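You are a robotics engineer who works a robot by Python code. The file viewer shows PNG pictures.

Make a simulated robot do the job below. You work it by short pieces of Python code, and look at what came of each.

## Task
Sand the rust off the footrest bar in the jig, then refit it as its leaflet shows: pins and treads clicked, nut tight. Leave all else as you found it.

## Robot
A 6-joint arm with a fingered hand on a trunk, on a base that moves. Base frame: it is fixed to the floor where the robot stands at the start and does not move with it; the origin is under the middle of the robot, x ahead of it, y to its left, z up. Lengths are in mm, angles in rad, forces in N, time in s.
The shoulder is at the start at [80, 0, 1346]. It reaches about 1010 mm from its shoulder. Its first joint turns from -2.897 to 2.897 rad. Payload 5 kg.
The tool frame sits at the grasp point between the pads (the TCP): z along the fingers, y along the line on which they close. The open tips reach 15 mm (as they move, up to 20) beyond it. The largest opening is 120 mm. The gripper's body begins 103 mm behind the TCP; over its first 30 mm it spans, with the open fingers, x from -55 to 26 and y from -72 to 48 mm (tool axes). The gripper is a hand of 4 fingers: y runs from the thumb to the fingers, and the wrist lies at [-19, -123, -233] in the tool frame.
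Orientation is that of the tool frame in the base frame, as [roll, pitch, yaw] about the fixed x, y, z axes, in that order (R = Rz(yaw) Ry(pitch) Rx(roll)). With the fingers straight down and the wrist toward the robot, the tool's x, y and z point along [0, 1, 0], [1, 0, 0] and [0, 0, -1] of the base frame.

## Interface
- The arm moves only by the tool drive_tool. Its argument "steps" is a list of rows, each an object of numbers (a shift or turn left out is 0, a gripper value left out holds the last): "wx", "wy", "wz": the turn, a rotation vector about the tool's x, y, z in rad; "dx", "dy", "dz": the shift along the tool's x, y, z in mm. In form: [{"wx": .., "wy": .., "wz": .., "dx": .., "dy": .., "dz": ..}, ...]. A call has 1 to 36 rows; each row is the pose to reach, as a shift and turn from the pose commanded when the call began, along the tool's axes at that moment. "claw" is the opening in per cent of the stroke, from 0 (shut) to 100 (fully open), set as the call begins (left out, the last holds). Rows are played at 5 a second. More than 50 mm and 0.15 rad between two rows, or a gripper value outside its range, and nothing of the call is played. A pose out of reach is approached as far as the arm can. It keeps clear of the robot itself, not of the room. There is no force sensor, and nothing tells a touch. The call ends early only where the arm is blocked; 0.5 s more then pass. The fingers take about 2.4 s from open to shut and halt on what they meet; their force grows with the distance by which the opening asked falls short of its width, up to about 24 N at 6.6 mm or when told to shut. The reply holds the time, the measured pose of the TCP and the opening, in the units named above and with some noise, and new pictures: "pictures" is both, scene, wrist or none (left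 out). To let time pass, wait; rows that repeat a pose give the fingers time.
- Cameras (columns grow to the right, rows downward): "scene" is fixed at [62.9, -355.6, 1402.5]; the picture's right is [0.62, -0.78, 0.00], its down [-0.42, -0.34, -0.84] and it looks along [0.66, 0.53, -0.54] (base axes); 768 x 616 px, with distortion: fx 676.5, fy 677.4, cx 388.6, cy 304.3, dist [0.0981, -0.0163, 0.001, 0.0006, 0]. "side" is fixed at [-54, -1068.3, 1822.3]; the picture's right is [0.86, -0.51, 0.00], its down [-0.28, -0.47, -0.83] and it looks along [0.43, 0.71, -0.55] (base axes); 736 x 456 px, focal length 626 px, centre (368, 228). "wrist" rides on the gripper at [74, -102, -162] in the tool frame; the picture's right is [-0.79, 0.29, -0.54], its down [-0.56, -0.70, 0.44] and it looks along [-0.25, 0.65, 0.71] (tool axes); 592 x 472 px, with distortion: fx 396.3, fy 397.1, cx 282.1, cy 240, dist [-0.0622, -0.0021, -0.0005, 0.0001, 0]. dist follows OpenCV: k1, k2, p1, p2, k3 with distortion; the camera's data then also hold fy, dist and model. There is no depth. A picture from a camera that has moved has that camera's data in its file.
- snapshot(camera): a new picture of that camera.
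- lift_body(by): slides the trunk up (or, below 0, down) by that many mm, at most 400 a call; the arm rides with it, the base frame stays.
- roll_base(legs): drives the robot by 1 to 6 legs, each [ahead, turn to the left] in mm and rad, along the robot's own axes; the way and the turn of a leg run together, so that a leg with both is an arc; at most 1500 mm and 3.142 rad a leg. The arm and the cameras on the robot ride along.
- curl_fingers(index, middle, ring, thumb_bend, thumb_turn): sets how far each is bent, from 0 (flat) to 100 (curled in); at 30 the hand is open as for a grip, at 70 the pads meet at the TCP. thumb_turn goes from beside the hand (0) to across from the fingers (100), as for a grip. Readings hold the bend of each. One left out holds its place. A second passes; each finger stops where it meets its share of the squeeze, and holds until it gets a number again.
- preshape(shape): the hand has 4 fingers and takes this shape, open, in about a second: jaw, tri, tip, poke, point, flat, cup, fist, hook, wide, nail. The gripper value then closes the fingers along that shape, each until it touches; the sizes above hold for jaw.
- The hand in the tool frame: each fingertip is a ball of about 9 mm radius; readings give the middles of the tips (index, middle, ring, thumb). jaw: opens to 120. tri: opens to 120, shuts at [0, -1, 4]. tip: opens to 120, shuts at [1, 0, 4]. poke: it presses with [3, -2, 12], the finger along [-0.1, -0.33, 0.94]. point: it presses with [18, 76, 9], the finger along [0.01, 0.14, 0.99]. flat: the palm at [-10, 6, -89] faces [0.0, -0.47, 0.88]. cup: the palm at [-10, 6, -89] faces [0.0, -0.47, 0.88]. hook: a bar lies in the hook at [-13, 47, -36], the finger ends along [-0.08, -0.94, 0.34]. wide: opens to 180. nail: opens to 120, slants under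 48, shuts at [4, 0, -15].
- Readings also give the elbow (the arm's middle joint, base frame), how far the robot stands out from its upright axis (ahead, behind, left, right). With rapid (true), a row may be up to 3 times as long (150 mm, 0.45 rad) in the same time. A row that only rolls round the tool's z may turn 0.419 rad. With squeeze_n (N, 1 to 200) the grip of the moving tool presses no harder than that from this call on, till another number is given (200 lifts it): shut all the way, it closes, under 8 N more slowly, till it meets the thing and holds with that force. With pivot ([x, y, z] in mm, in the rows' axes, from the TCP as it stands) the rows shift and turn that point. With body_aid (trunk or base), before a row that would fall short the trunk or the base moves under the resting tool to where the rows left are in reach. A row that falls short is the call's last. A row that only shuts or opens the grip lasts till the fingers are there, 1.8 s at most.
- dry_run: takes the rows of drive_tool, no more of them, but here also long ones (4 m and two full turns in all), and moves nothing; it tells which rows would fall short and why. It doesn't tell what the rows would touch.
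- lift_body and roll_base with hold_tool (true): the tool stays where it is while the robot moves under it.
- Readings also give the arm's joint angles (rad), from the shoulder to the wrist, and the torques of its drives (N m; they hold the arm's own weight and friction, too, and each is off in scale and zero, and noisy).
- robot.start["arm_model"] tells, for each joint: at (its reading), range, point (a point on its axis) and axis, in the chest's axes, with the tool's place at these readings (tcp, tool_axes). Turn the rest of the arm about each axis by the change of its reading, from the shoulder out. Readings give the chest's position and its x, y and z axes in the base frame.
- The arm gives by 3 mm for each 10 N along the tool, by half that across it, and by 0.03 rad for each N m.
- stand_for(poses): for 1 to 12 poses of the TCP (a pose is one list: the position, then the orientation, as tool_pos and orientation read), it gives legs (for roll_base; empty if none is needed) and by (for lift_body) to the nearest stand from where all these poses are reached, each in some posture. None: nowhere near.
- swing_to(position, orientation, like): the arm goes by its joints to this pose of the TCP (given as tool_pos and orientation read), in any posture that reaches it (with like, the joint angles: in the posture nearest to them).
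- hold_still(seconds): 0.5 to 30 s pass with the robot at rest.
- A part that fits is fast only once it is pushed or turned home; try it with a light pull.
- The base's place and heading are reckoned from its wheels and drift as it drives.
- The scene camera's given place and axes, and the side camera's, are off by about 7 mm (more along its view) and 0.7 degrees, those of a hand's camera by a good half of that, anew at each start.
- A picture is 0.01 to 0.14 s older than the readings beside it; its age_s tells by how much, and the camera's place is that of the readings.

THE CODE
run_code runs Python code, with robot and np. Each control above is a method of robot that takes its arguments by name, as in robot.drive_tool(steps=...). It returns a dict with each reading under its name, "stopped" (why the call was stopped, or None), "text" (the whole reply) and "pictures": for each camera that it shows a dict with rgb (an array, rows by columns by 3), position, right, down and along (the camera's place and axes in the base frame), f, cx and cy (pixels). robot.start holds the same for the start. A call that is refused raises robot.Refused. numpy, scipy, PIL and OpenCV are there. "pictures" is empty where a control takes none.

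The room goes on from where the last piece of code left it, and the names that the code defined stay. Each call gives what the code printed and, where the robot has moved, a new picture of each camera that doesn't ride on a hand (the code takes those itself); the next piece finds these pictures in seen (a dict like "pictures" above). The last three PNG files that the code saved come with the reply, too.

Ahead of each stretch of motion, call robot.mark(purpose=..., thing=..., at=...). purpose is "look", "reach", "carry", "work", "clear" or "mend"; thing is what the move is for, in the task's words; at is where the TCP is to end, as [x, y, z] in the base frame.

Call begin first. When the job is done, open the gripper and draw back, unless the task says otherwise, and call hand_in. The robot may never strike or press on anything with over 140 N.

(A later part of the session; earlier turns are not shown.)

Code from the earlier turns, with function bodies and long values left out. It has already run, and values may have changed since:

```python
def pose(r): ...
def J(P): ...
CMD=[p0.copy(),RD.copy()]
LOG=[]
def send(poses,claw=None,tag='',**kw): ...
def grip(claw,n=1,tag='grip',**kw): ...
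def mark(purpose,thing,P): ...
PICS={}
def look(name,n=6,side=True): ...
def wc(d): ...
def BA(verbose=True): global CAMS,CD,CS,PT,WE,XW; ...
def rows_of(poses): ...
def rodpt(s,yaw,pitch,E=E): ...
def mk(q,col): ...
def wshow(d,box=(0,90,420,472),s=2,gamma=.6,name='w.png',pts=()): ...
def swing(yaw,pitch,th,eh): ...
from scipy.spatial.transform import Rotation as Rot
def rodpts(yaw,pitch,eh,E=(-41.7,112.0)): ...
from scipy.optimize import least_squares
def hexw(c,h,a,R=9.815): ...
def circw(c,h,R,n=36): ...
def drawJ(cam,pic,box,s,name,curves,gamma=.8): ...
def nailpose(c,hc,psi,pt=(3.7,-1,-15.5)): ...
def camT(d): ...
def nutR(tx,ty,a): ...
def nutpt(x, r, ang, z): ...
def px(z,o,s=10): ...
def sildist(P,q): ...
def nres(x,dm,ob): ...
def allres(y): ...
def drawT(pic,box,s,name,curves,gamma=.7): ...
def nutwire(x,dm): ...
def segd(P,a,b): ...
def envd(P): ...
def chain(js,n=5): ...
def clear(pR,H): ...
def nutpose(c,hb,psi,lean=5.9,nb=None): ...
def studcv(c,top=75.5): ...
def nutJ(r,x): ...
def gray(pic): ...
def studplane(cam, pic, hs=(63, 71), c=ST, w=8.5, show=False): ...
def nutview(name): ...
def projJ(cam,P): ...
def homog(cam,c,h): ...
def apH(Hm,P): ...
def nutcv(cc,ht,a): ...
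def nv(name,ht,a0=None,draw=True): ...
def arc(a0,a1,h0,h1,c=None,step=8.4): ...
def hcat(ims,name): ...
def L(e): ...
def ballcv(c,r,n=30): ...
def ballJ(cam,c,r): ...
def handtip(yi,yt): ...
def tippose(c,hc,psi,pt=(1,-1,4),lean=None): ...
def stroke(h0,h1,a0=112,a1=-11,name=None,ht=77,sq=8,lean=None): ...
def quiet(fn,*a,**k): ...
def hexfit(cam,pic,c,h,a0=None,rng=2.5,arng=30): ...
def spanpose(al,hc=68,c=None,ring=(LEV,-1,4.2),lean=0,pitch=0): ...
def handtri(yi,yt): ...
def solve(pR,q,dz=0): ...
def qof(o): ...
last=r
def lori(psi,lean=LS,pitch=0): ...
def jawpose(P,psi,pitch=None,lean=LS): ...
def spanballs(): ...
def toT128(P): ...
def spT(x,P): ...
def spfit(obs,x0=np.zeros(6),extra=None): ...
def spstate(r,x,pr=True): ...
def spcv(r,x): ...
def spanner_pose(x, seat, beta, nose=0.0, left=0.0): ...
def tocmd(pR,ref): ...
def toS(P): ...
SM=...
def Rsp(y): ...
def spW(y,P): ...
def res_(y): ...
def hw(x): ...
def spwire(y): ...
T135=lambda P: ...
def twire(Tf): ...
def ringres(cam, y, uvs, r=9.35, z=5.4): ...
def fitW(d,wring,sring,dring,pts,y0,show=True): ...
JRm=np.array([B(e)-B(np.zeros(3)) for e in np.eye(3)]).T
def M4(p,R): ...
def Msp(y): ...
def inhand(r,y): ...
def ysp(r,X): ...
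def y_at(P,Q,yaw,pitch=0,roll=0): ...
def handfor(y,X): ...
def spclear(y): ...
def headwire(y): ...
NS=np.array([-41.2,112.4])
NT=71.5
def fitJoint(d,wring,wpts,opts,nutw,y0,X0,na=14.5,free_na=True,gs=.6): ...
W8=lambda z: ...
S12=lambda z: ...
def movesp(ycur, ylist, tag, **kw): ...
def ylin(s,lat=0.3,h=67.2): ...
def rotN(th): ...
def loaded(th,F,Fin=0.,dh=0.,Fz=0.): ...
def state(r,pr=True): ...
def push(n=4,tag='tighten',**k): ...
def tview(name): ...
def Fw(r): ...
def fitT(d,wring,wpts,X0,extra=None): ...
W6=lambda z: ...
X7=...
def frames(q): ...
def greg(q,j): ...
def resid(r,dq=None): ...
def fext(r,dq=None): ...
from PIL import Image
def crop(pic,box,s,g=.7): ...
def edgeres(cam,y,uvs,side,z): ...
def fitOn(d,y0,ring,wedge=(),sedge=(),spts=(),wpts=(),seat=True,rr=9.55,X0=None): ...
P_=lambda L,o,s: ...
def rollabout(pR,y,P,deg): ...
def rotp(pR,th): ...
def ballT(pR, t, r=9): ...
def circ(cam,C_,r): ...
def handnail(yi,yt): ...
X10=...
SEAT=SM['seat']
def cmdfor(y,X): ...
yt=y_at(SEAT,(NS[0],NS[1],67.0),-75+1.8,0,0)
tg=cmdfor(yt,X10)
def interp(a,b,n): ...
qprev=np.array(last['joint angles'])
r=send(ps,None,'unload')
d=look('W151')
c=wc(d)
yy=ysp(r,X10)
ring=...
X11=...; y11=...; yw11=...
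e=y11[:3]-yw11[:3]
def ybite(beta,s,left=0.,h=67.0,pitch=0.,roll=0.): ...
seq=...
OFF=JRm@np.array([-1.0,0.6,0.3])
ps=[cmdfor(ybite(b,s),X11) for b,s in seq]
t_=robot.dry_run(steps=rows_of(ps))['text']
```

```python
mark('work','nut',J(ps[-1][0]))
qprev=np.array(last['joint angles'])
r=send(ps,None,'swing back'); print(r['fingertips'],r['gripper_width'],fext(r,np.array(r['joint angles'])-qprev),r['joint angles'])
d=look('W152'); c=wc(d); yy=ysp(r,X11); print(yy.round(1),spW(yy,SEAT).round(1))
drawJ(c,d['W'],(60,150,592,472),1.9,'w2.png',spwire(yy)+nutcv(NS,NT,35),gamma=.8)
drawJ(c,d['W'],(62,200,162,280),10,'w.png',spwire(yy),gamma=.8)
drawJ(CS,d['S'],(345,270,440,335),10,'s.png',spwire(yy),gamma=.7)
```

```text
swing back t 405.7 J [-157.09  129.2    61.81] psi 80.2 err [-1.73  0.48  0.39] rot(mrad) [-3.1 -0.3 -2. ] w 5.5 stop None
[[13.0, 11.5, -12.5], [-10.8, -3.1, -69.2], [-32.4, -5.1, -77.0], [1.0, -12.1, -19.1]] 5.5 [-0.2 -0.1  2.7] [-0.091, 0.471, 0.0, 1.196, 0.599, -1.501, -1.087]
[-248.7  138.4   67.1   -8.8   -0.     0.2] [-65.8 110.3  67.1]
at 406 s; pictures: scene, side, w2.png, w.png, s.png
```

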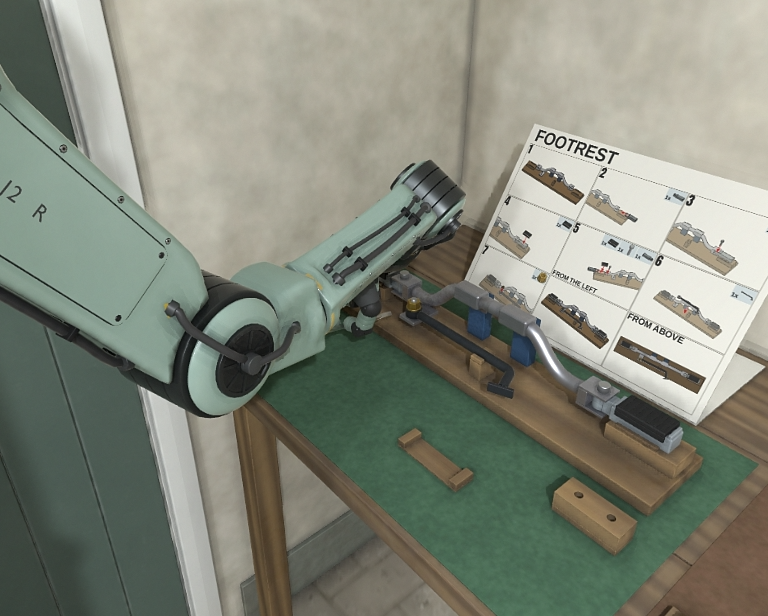

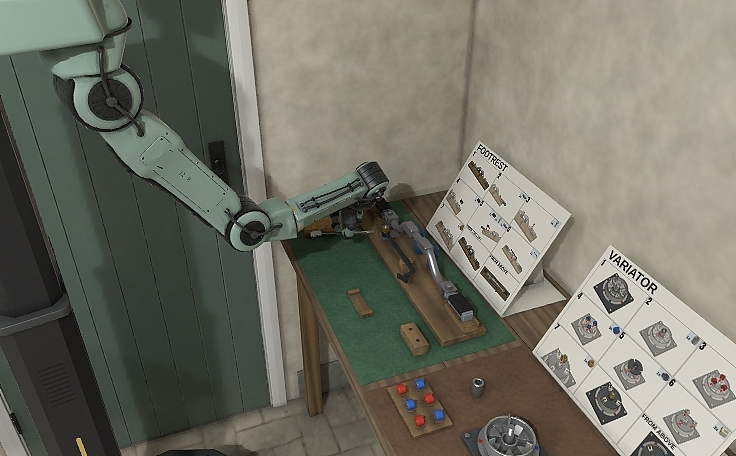

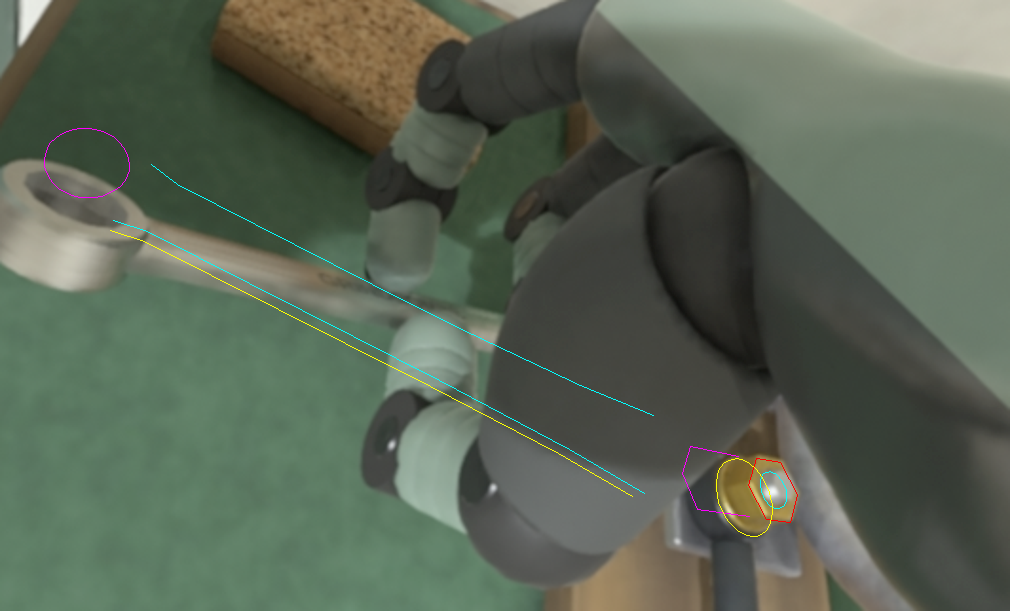

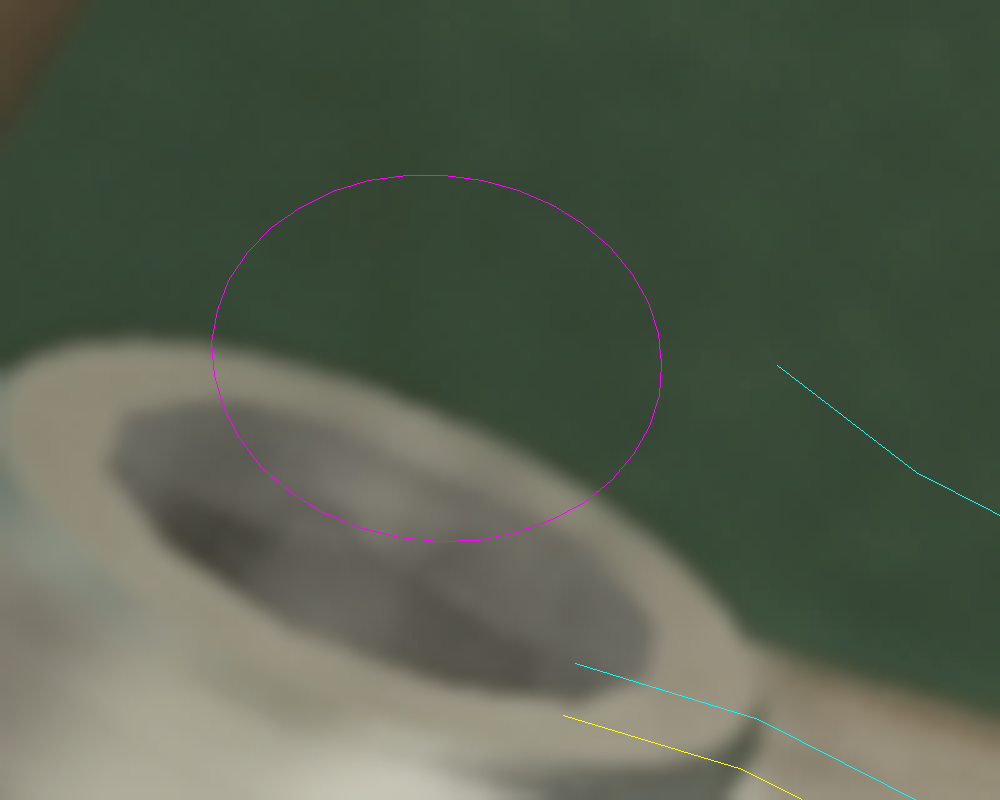

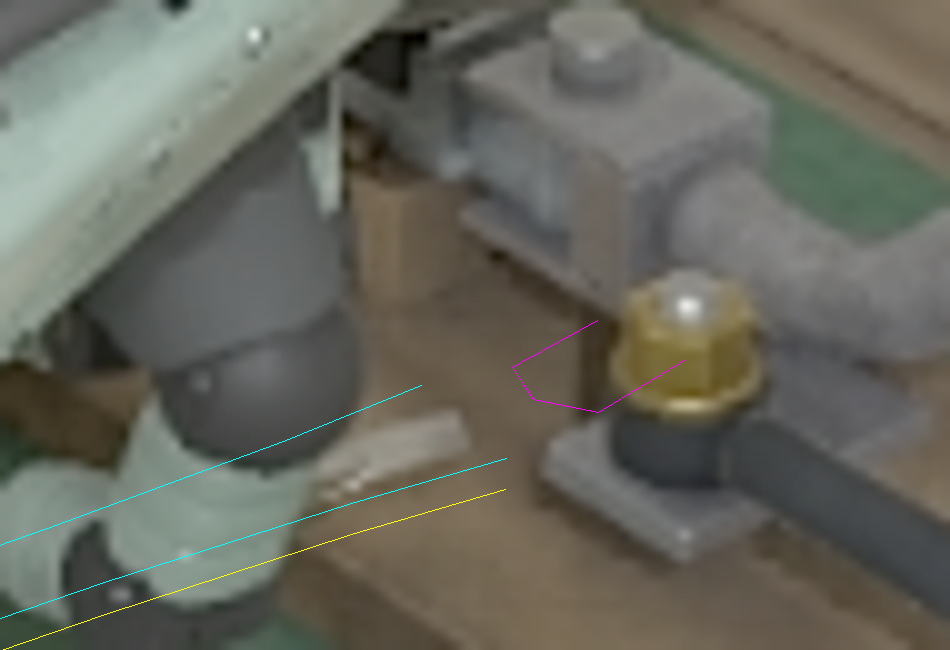

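```python
drawJ(c,d['W'],(45,220,155,315),9,'w.png',[],gamma=.7)
drawJ(c,d['W'],(200,240,340,380),7,'w2.png',[],gamma=.7)
crop(d['D'],(295,205,400,250),11).save('d.png')
```

```text
at 406 s; pictures: w.png, w2.png, d.png
```

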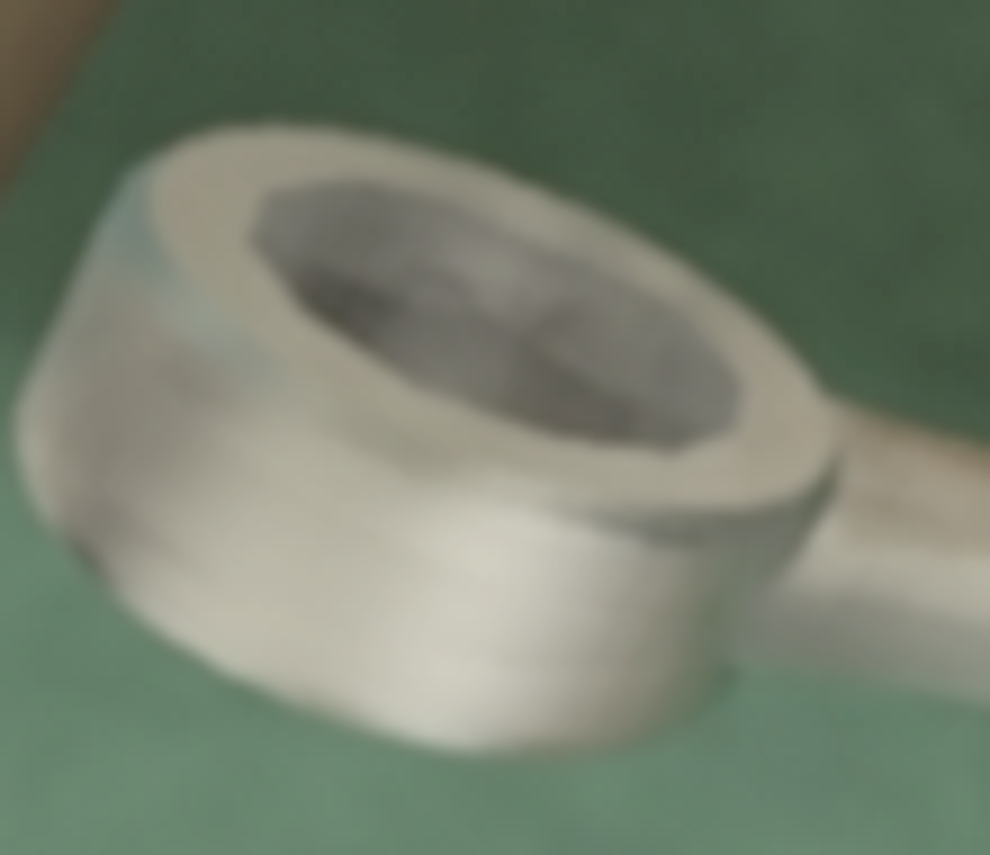

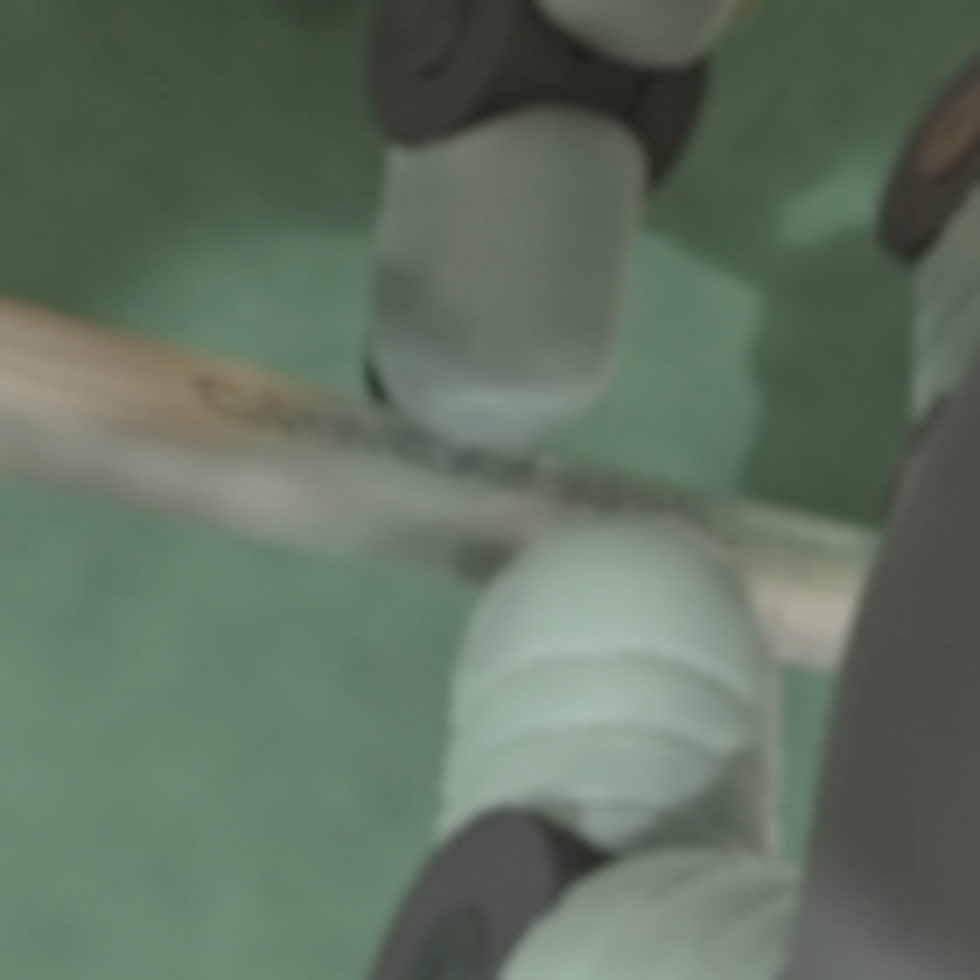

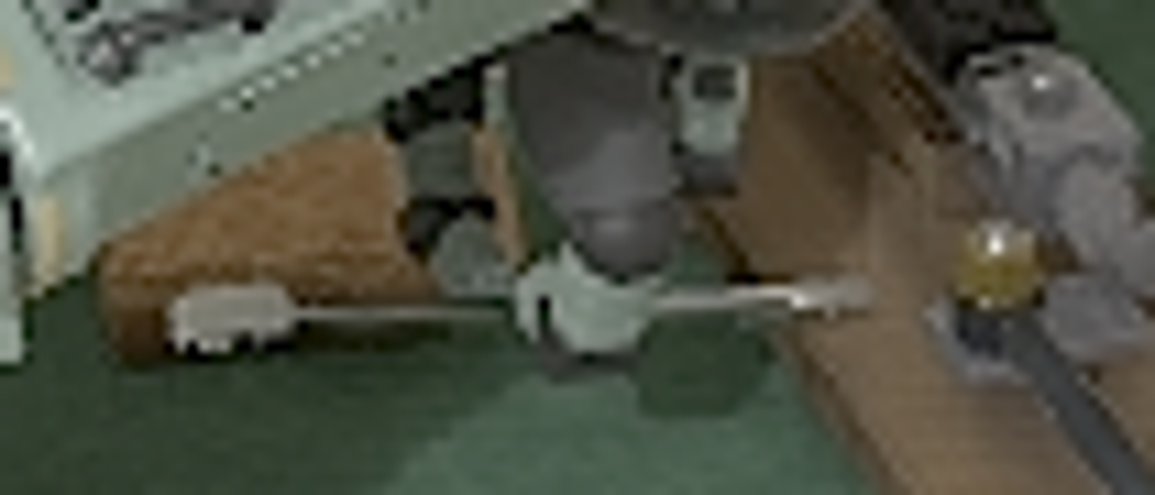

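```python
ring=P_([(250,235),(272,192),(360,178),(470,203),(590,255),(690,320),(738,385),(735,425),(678,452),(560,440),(415,385),(300,305)],(45,220),9)
SM['ring0']=np.array([0,0,0.]); SM['Bt0']=np.array([200.9,-4.4,0.]); SM['h90']=np.array([90,0,0.])
def resf(z):
    y=z[:6]; e=z[6:9]; yw=y.copy(); yw[:3]-=e
    o=list(ringres(c,yw,ring,r=9.5)/.35)
    o+=list((projJ(CD,np.array([spW(y,SM['ring0'])]))[0]-px((232,318),(295,205),11))/.6)
    o+=list((projJ(CD,np.array([spW(y,SM['Bt0'])]))[0]-px((868,293),(295,205),11))/.8)
    o+=list((projJ(CS,np.array([spW(y,SM['Bt0'])]))[0]-px((465,428),(345,270),10))/.8)
    o+=list(edgeres(c,yw,P_([(10,300),(300,388),(700,490),(860,528)],(200,240),7),1,2.0)/1.0)
    o+=list(edgeres(c,yw,P_([(10,478),(400,568),(820,672)],(200,240),7),-1,-2.0)/1.0)
    o+=list(e/.9)
    return o
z0=np.r_[yy,0,0,0]; z0[5]=-35; z0[3]+=10; z0[1]-=15
s_=least_squares(resf,z0); z=s_.x; print(z.round(1),np.sqrt(np.diag(np.linalg.inv(s_.jac.T@s_.jac))).round(2)); print(np.round(s_.fun,1))
y12=z[:6]; yw12=y12.copy(); yw12[:3]-=z[6:9]; X12=inhand(r,yw12); Xi=np.linalg.inv(X12); ft=r['fingertips']
print('seat',spW(y12,SEAT).round(1),'index',(Xi@np.r_[ft[0],1])[:3].round(1),'thumb',(Xi@np.r_[ft[3],1])[:3].round(1)); print(X12.round(2))
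drawJ(c,d['W'],(40,150,400,400),2.8,'w2.png',spwire(yw12),gamma=.8)
drawJ(CD,d['D'],(295,205,400,250),11,'d.png',spwire(y12),gamma=.8)
drawJ(CS,d['S'],(325,280,430,345),9,'s.png',spwire(y12),gamma=.7)
```

```text
[-242.6  107.2  100.9   14.2   18.8  -37.4    0.4   -1.2   -0.5] [0.77 1.31 1.72 0.34 0.51 0.55 0.77 0.8  0.82]
[ 0.1  0.4  0.9 -0.1 -1.  -0.3 -0.1  0.3  0.8  0.5 -0.3 -0.8  0.6  0.3  1.9 -0.9 -3.1 -0.7 -0.6  0.5 -0.3 -0.7 -0.7 -1.  -0.4  0.4 -1.4 -0.5]
seat [-72.9 150.2  41.2] index [86.9 10.4 10.6] thumb [ 87.  -14.5  -0.5]
[[ -0.9    0.43   0.11  85.29]
 [  0.4    0.67   0.63 -36.5 ]
 [  0.2    0.61  -0.77 -27.78]
 [  0.     0.     0.     1.  ]]
at 406 s; pictures: w2.png, d.png, s.png
```

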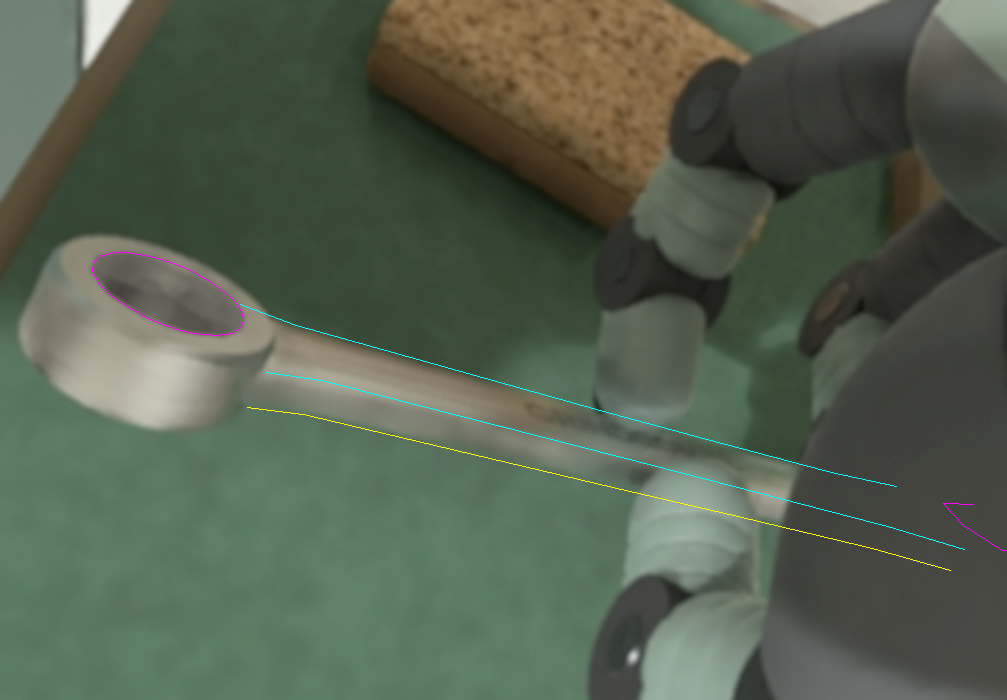

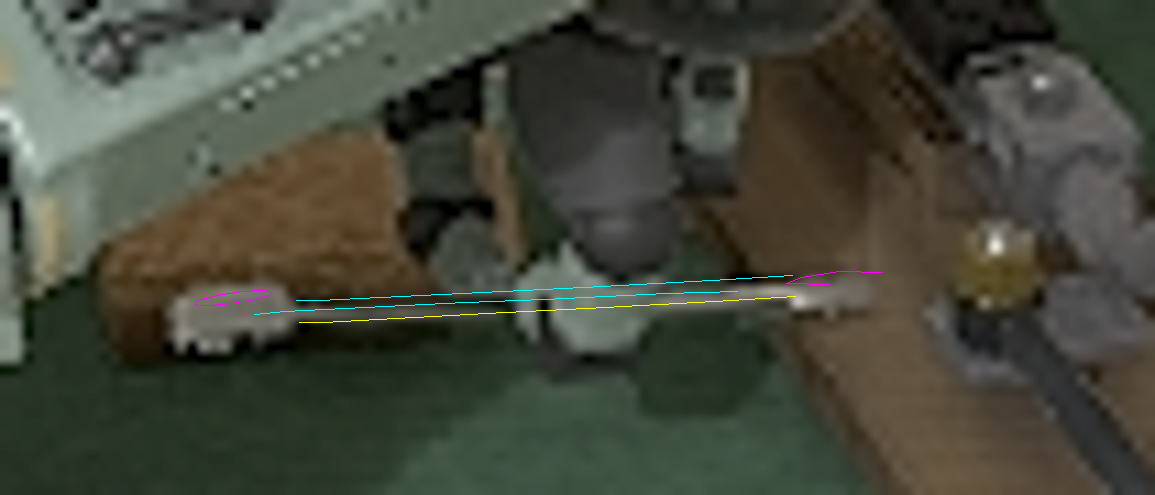

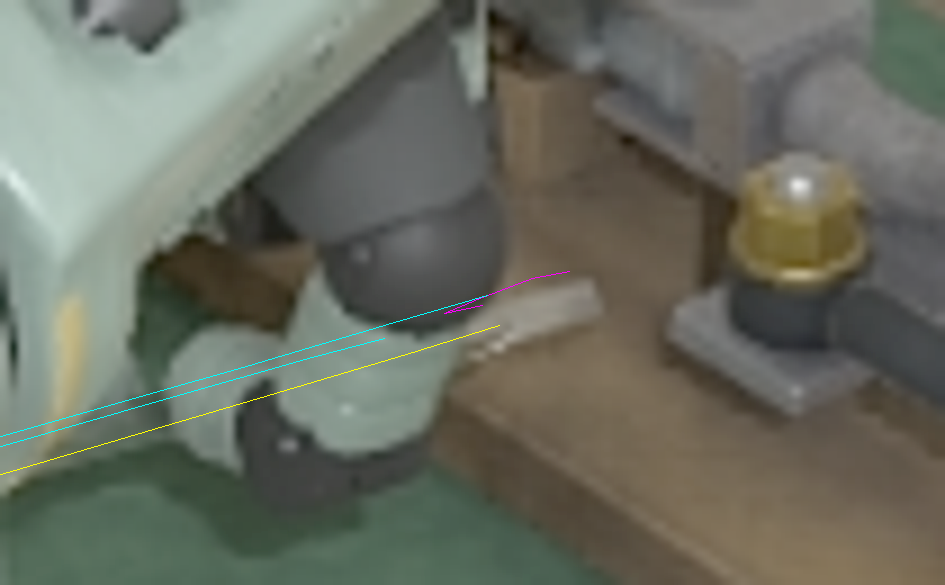

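```python
for k,e in enumerate(LOG):
    if k>=len(LOG)-46:
        r_=e[3]; p,R=pose(r_)
        print(k,e[0],r_['time'],r_['shape'],J(p).round(1),'w',r_['gripper_width'],r_['fingertips'][0],r_['fingertips'][1],r_['fingertips'][3],(JRm.T@R[:,1]).round(2))
for k in PICS:
    if k[0]=='W' and k[1:].isdigit() and int(k[1:])>=118: print(k,PICS[k]['r']['time'],end='; ')
```

```text
171 open 317.7 tip [-41.1 112.6  76.6] w 24.2 [1.7, 21.2, 5.1] [-12.0, -6.4, -60.5] [-0.7, -22.0, 2.8] [ 0.99 -0.13 -0.06]
172 back 321.4 tip [-41.  112.8  75.5] w 24.2 [1.7, 21.2, 5.1] [-10.7, -3.5, -56.0] [-0.7, -22.0, 2.8] [-0.42  0.9  -0.07]
173 grip 322.7 tip [-40.6 113.   75.9] w 17.0 [2.1, 14.6, 4.2] [-10.3, -4.0, -61.3] [-0.1, -17.6, 2.4] [-0.42  0.9  -0.07]
174 turn 326.3 tip [-40.8 110.7  76.7] w 12.9 [2.6, 13.2, 4.7] [-10.7, -3.1, -70.2] [0.4, -17.0, 2.2] [ 0.99 -0.11 -0.07]
175 open 327.8 tip [-42.5 111.9  75.7] w 23.3 [1.0, 22.1, 4.5] [-11.4, -3.9, -61.1] [0.0, -22.1, 3.7] [ 0.99 -0.11 -0.07]
176 back 331.6 tip [-40.5 114.4  75.4] w 23.3 [1.0, 22.1, 4.5] [-11.3, -3.9, -55.8] [0.0, -22.1, 3.7] [-0.44  0.89 -0.07]
177 grip 332.9 tip [-40.  114.4  75.9] w 11.2 [2.7, 14.7, 4.4] [-10.9, -4.7, -62.0] [0.4, -16.9, 3.7] [-0.44  0.9  -0.07]
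178 turn 336.6 tip [-39.6 111.4  76.2] w 11.1 [2.2, 14.6, 5.7] [-11.2, -2.5, -68.8] [0.2, -17.0, 3.1] [ 0.99 -0.11 -0.08]
179 open 338.1 tip [-42.1 113.5  75.3] w 26.1 [0.3, 21.6, 4.9] [-10.6, -2.7, -59.4] [-0.2, -22.2, 3.0] [ 0.99 -0.11 -0.08]
180 back 341.9 tip [-42.3 113.4  76. ] w 25.0 [1.5, 21.3, 4.8] [-10.8, -3.7, -54.6] [-0.2, -22.2, 3.0] [-0.47  0.88 -0.07]
181 grip 343.4 tip [-40.6 112.7  75.3] w 16.7 [2.2, 13.6, 4.4] [-11.3, -3.8, -63.2] [0.0, -17.0, 2.8] [-0.47  0.88 -0.07]
182 turn 347.4 tip [-40.3 109.3  77.9] w 12.1 [2.0, 16.5, 5.1] [-11.6, -3.1, -69.8] [-0.8, -16.8, 2.5] [ 0.99 -0.16 -0.07]
183 open 348.9 tip [-42.  110.9  78. ] w 25.7 [1.1, 21.7, 4.8] [-11.6, -3.6, -60.8] [-1.1, -21.8, 2.8] [ 0.99 -0.16 -0.07]
184 back 353.0 tip [-41.  113.5  77.1] w 25.8 [1.1, 21.7, 4.8] [-11.8, -4.4, -55.3] [-1.1, -21.8, 2.8] [-0.47  0.88 -0.08]
185 back 354.6 tip [-39.8 112.1  77.3] w 25.8 [1.1, 21.7, 4.8] [-11.8, -4.4, -55.3] [-1.1, -21.8, 2.8] [ 0.21  0.98 -0.08]
186 grip 356.1 tip [-39.5 112.2  77.3] w 15.1 [1.3, 15.4, 5.4] [-12.3, -3.7, -62.6] [-0.1, -16.3, 3.4] [ 0.21  0.98 -0.07]
187 turn 357.9 tip [-39.8 112.6  77.6] w 14.9 [2.8, 14.3, 4.5] [-12.4, -2.0, -68.6] [-3.8, -15.1, 2.9] [ 0.72  0.69 -0.07]
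188 open 359.6 tip [-40.7 111.9  75.8] w 31.0 [1.1, 24.9, 5.4] [-10.8, -4.6, -55.9] [-0.8, -25.4, 2.4] [ 0.73  0.68 -0.07]
189 shape tri 362.2 tri [-39.3 111.9 176.4] w 111.6 [10.4, 66.1, 5.1] [-12.8, 61.3, 5.1] [-0.4, -67.8, 3.3] [ 0.72  0.69 -0.07]
190 to spanner 364.8 tri [-199.7 -105.5   51.7] w 36.7 [11.3, 26.9, 4.8] [-11.5, 26.7, 4.0] [-0.1, -27.9, 2.4] [ 1.    0.02 -0.  ]
191 down 366.2 tri [-198.5  -73.3   30. ] w 26.8 [12.3, 20.9, 4.1] [-10.9, 21.1, 4.8] [0.5, -22.6, 3.2] [1.   0.03 0.05]
192 down 367.1 tri [-197.7  -75.6   22.2] w 26.7 [12.3, 20.9, 4.1] [-10.9, 21.1, 4.8] [0.5, -22.6, 3.2] [1.   0.03 0.05]
193 grip 368.2 tri [-198.1  -75.1   21.7] w 16.9 [11.3, 14.6, 4.4] [-12.0, 15.2, 4.1] [0.4, -15.9, 3.4] [1.   0.03 0.05]
194 lift 369.6 tri [-199.6  -75.4   52.5] w 15.7 [11.3, 14.8, 3.4] [-10.6, 15.6, 3.7] [0.4, -15.9, 3.4] [1.   0.03 0.05]
195 carry spanner 374.3 tri [-153.9   24.8   79.2] w 13.1 [10.5, 15.3, 4.8] [-12.3, 14.9, 3.9] [0.4, -15.4, 3.7] [-0.56  0.82  0.06]
196 line up 375.5 tri [-148.1   42.9   73.3] w 0.0 [12.3, 5.4, 3.6] [-11.2, 4.9, 3.1] [0.7, -2.7, 2.0] [-0.51  0.85  0.13]
197 shape nail 376.4 nail [-148.2   42.8   73.3] w 110.9 [1.0, 63.5, 5.2] [-12.3, -5.6, -53.5] [-0.5, -61.3, 3.7] [-0.51  0.85  0.13]
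198 down 379.6 nail [-156.3   39.4   21.5] w 29.2 [3.9, 23.4, -14.6] [-12.0, -4.2, -55.0] [2.7, -24.9, -17.2] [-0.38  0.92  0.11]
199 down 380.8 nail [-156.    40.2    4.5] w 29.2 [3.9, 23.4, -14.6] [-12.0, -4.2, -55.0] [2.7, -24.9, -17.2] [-0.38  0.92  0.11]
200 grip 382.3 nail [-156.    40.2    5. ] w 12.6 [6.0, 12.4, -15.1] [-11.9, -5.0, -60.7] [3.0, -18.1, -16.4] [-0.38  0.92  0.11]
201 lift 383.6 nail [-155.9   40.9   21.4] w 8.8 [5.2, 12.7, -14.9] [-11.4, -4.1, -64.9] [3.0, -17.7, -17.9] [-0.38  0.92  0.11]
202 level 385.5 nail [-174.2   73.4   48. ] w 8.9 [5.2, 12.7, -14.9] [-12.6, -4.1, -62.6] [3.0, -17.7, -17.9] [-0.08  0.95  0.31]
203 to nut 387.9 nail [-149.9  171.8   60.7] w 8.5 [5.0, 12.8, -14.3] [-12.6, -4.1, -62.6] [4.3, -16.8, -17.0] [0.51 0.8  0.31]
204 line up 388.9 nail [-144.4  167.3   58.7] w 8.5 [5.0, 12.8, -14.3] [-12.6, -4.1, -62.6] [4.3, -16.8, -17.0] [0.47 0.83 0.32]
205 slide on 389.9 nail [-139.   167.4   58.4] w 8.5 [5.0, 12.8, -14.3] [-12.6, -4.1, -62.6] [4.3, -16.8, -17.0] [0.47 0.83 0.32]
206 slide on 391.5 nail [-124.4  163.    59.3] w 8.5 [5.0, 12.8, -14.3] [-12.6, -4.1, -62.6] [4.2, -18.0, -16.6] [0.47 0.83 0.32]
207 tighten 393.0 nail [-115.9  168.5   62.1] w 9.2 [5.8, 11.2, -14.9] [-11.0, -4.2, -62.9] [3.5, -18.5, -16.0] [0.53 0.78 0.33]
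208 tighten 394.3 nail [-111.7  173.5   61.3] w 8.0 [5.9, 12.5, -14.4] [-10.8, -3.1, -69.2] [3.2, -18.2, -16.1] [0.59 0.74 0.33]
209 grip 394.9 nail [-112.1  173.    61.4] w 7.8 [11.4, 11.7, -12.9] [-10.8, -3.1, -69.2] [2.7, -16.7, -17.3] [0.59 0.74 0.33]
210 tighten 396.2 nail [-104.9  182.5   59. ] w 6.6 [5.0, 12.0, -13.4] [-10.8, -3.1, -69.2] [1.5, -17.0, -16.4] [0.67 0.66 0.32]
211 tighten 397.9 nail [-84.6 197.5  58.5] w 6.6 [5.0, 12.0, -13.4] [-10.8, -3.1, -69.2] [1.5, -17.0, -16.4] [0.83 0.46 0.32]
212 tighten 399.6 nail [-61.8 205.1  58. ] w 6.7 [5.3, 12.1, -13.2] [-10.8, -3.1, -69.2] [2.9, -17.5, -15.7] [0.92 0.22 0.32]
213 roll 400.7 nail [-61.9 204.3  56.5] w 6.5 [5.2, 9.5, -14.2] [-10.8, -3.1, -69.2] [3.4, -18.7, -15.3] [0.96 0.23 0.16]
214 roll 401.7 nail [-61.9 204.1  53.9] w 6.4 [5.0, 10.1, -15.0] [-10.8, -3.1, -69.2] [3.0, -19.2, -14.2] [ 0.97  0.22 -0.02]
215 unload 402.7 nail [-62.6 205.   61.6] w 6.2 [5.0, 10.1, -15.0] [-10.8, -3.1, -69.2] [3.5, -19.7, -13.4] [ 0.97  0.26 -0.04]
216 swing back 405.7 nail [-157.1  129.2   61.8] w 5.5 [13.0, 11.5, -12.5] [-10.8, -3.1, -69.2] [1.0, -12.1, -19.1] [ 0.17  0.98 -0.04]
W118 353.0; W120 353.0; W121 353.0; W122 354.6; W123 356.1; W124 357.9; W125 364.8; W126 366.2; W127 367.1; W128 368.2; W129 369.6; W130 374.3; W131 375.5; W132 375.5; W133 379.6; W134 380.8; W135 382.3; W136 383.6; W137 385.5; W138 387.9; W139 388.9; W140 389.9; W141 391.5; W142 393.0; W143 394.3; W144 394.9; W145 394.9; W146 396.2; W147 397.9; W148 399.6; W149 400.7; W150 401.7; W151 402.7; W152 405.7;
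at 406 s; pictures: none, as the robot has not moved
```

```python
ims=[crop(PICS[k]['W'],(60,170,400,400),2,.8) for k in ('W127','W128','W129','W130')]
W_=Image.new('RGB',(1360,920))
for i,im in enumerate(ims): W_.paste(im,((i%2)*680,(i//2)*460))
W_.save('g.png')
crop(PICS['W152']['S'],(385,418,485,498),10,.8).save('s.png')
crop(PICS['W125']['W'],(0,0,592,472),2,.8).save('w.png')
```

```text
at 406 s; pictures: g.png, s.png, w.png
```

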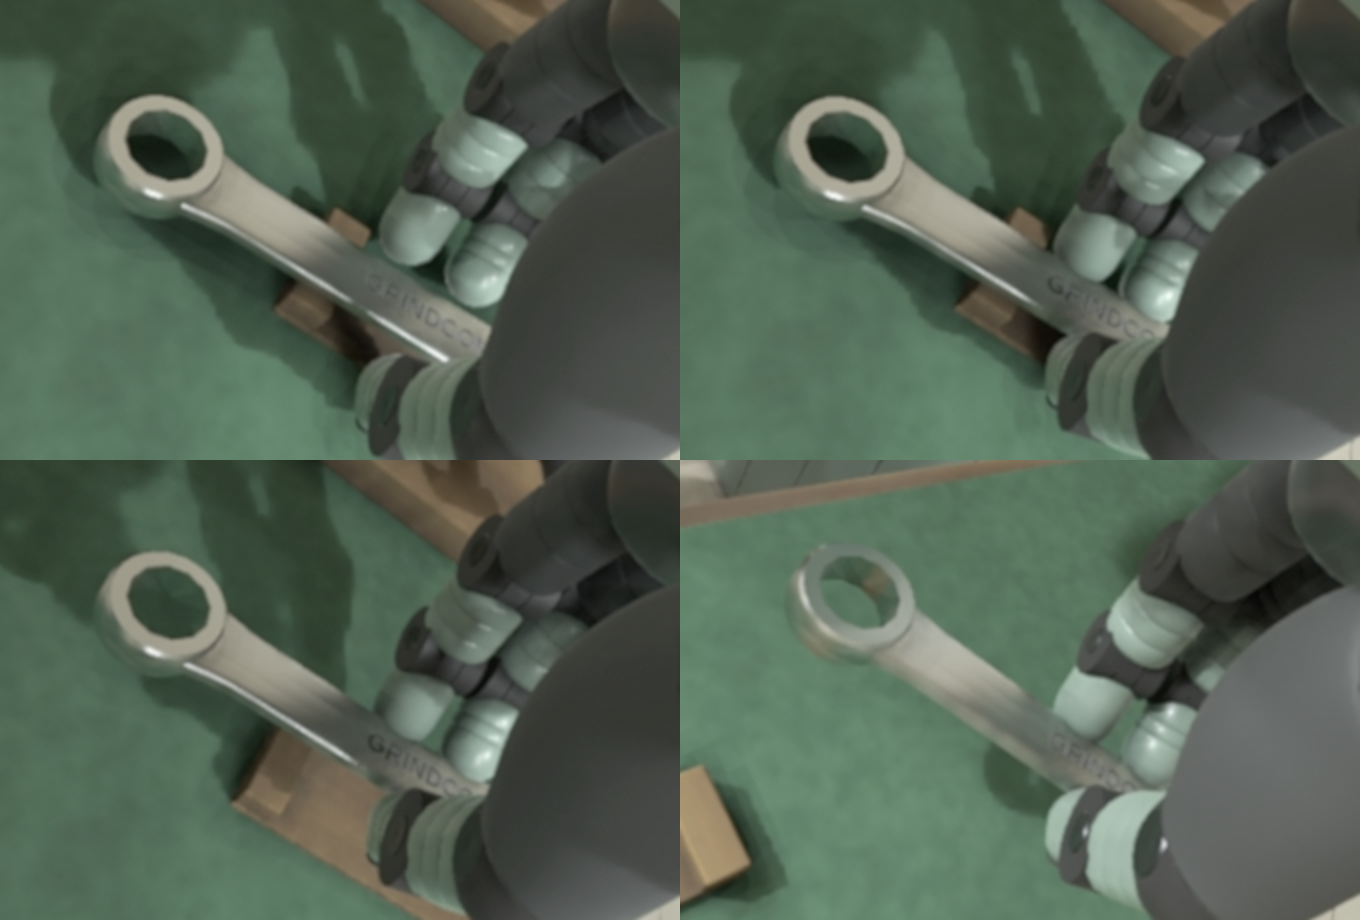

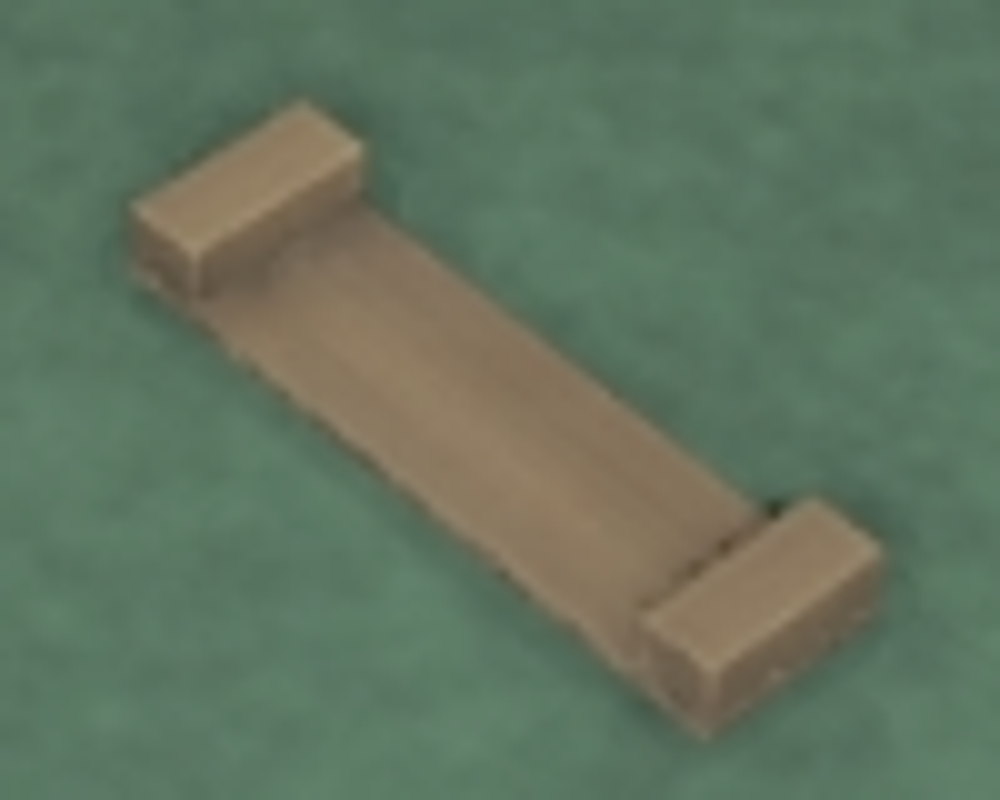

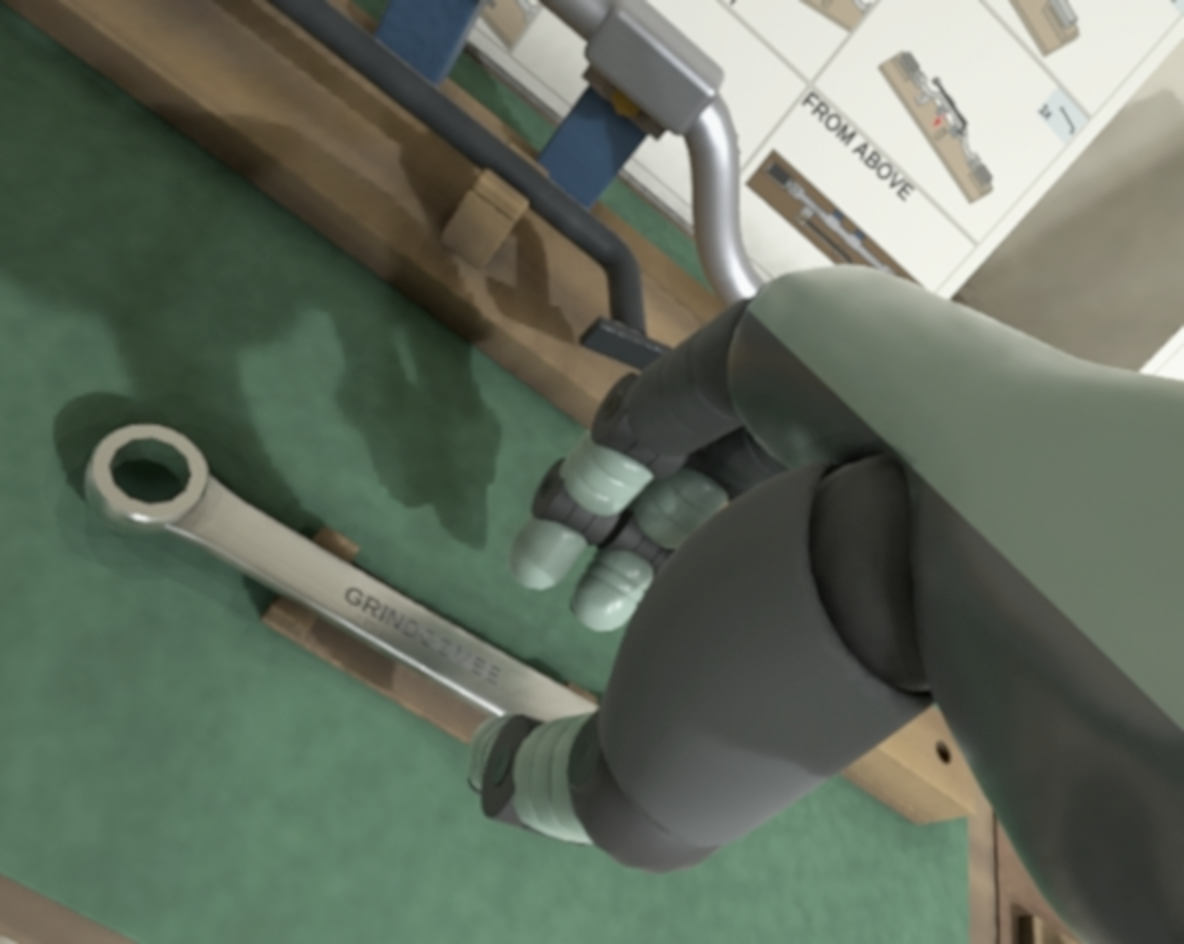

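```python
mark('mend','spanner',J(CMD[0]))
r=grip(0,2,squeeze_n=9)
d=look('W153'); c=wc(d); yy=ysp(r,X7); print(yy.round(1))
drawJ(c,d['W'],(40,130,592,472),1.9,'w2.png',spwire(yy),gamma=.8)
crop(d['D'],(295,205,400,250),11).save('d.png')
crop(d['S'],(325,280,430,345),9).save('s.png')
```

```text
grip t 406.6 J [-156.86  129.04   62.21] psi 80.2 err [-1.49  0.32  0.79] rot(mrad) [-3.1 -0.3 -2. ] w 7.0 stop None
 tips [[5.6, 12.3, -13.6], [-10.8, -3.1, -69.2], [-32.7, -5.3, -78.6], [6.7, -14.5, -16.8]] bend [74.0, 100.0, 100.0, 48.0, 100.0]
[-247.7  139.7   77.5   -9.1    4.1  -22.1]
at 407 s; pictures: scene, side, w2.png, d.png, s.png
```

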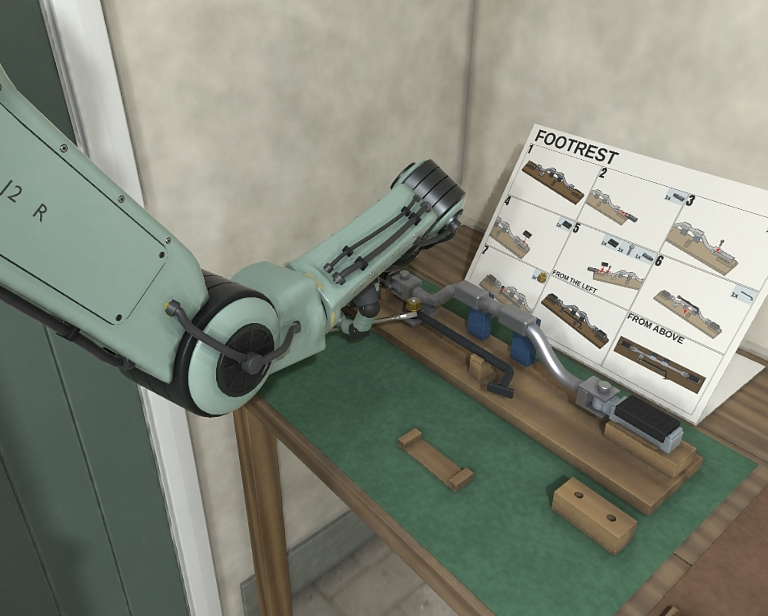

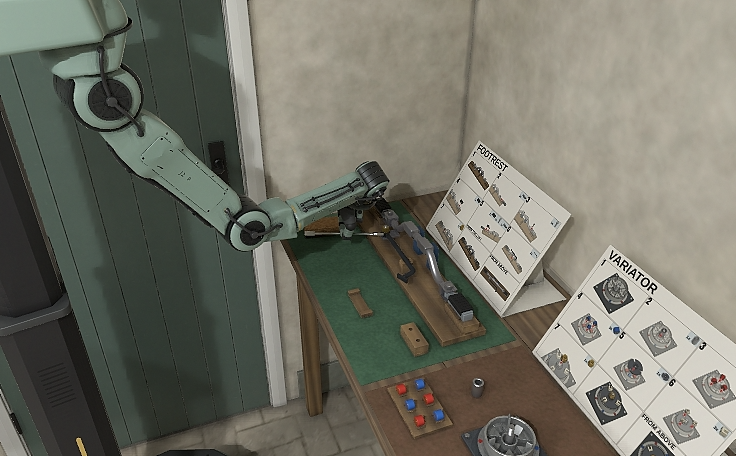

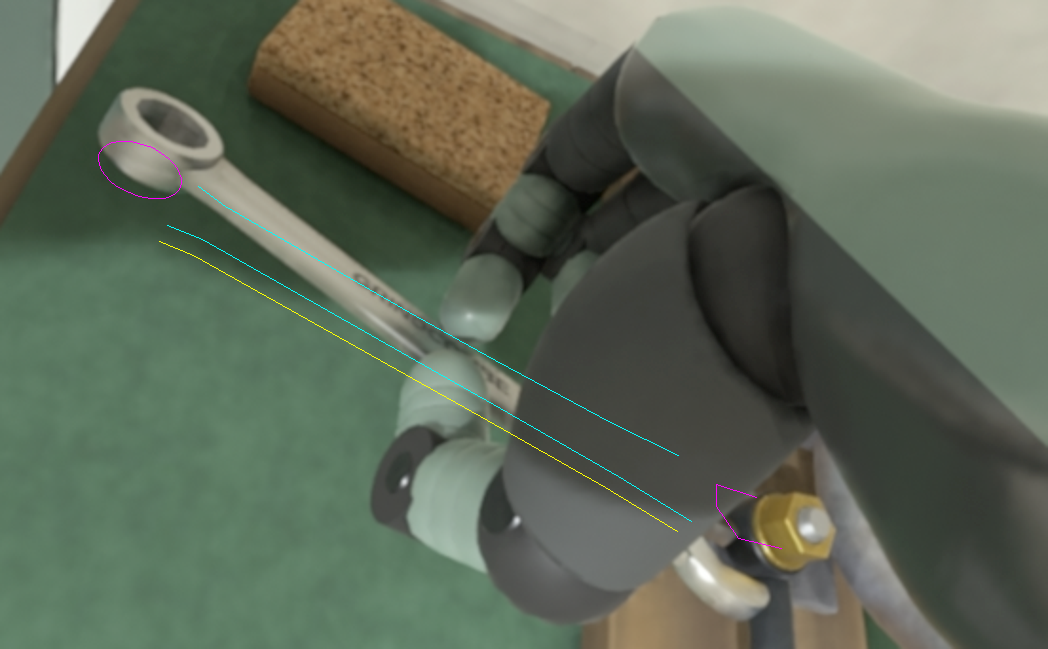

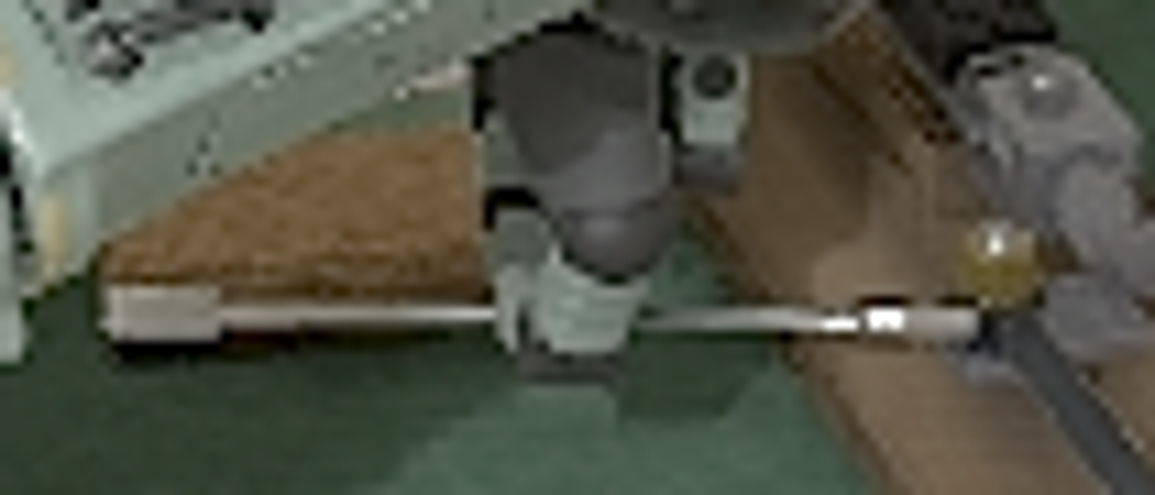

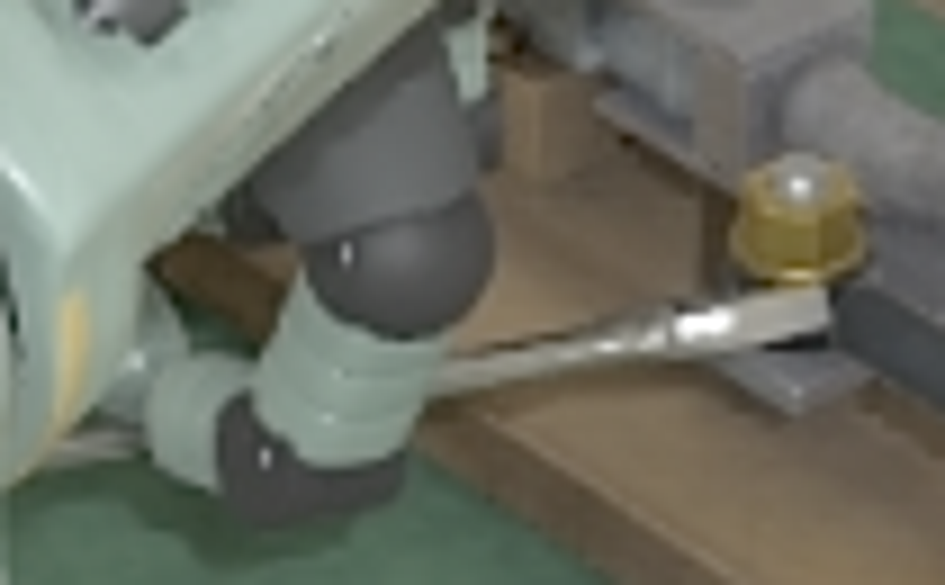

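```python
drawJ(c,d['W'],(82,165,182,245),10,'w.png',[],gamma=.7)
drawJ(c,d['W'],(210,255,330,375),8,'w2.png',[],gamma=.7)
drawJ(c,d['W'],(385,372,495,467),9,'w3.png',[],gamma=.7)
```

```text
at 407 s; pictures: w.png, w2.png, w3.png
```

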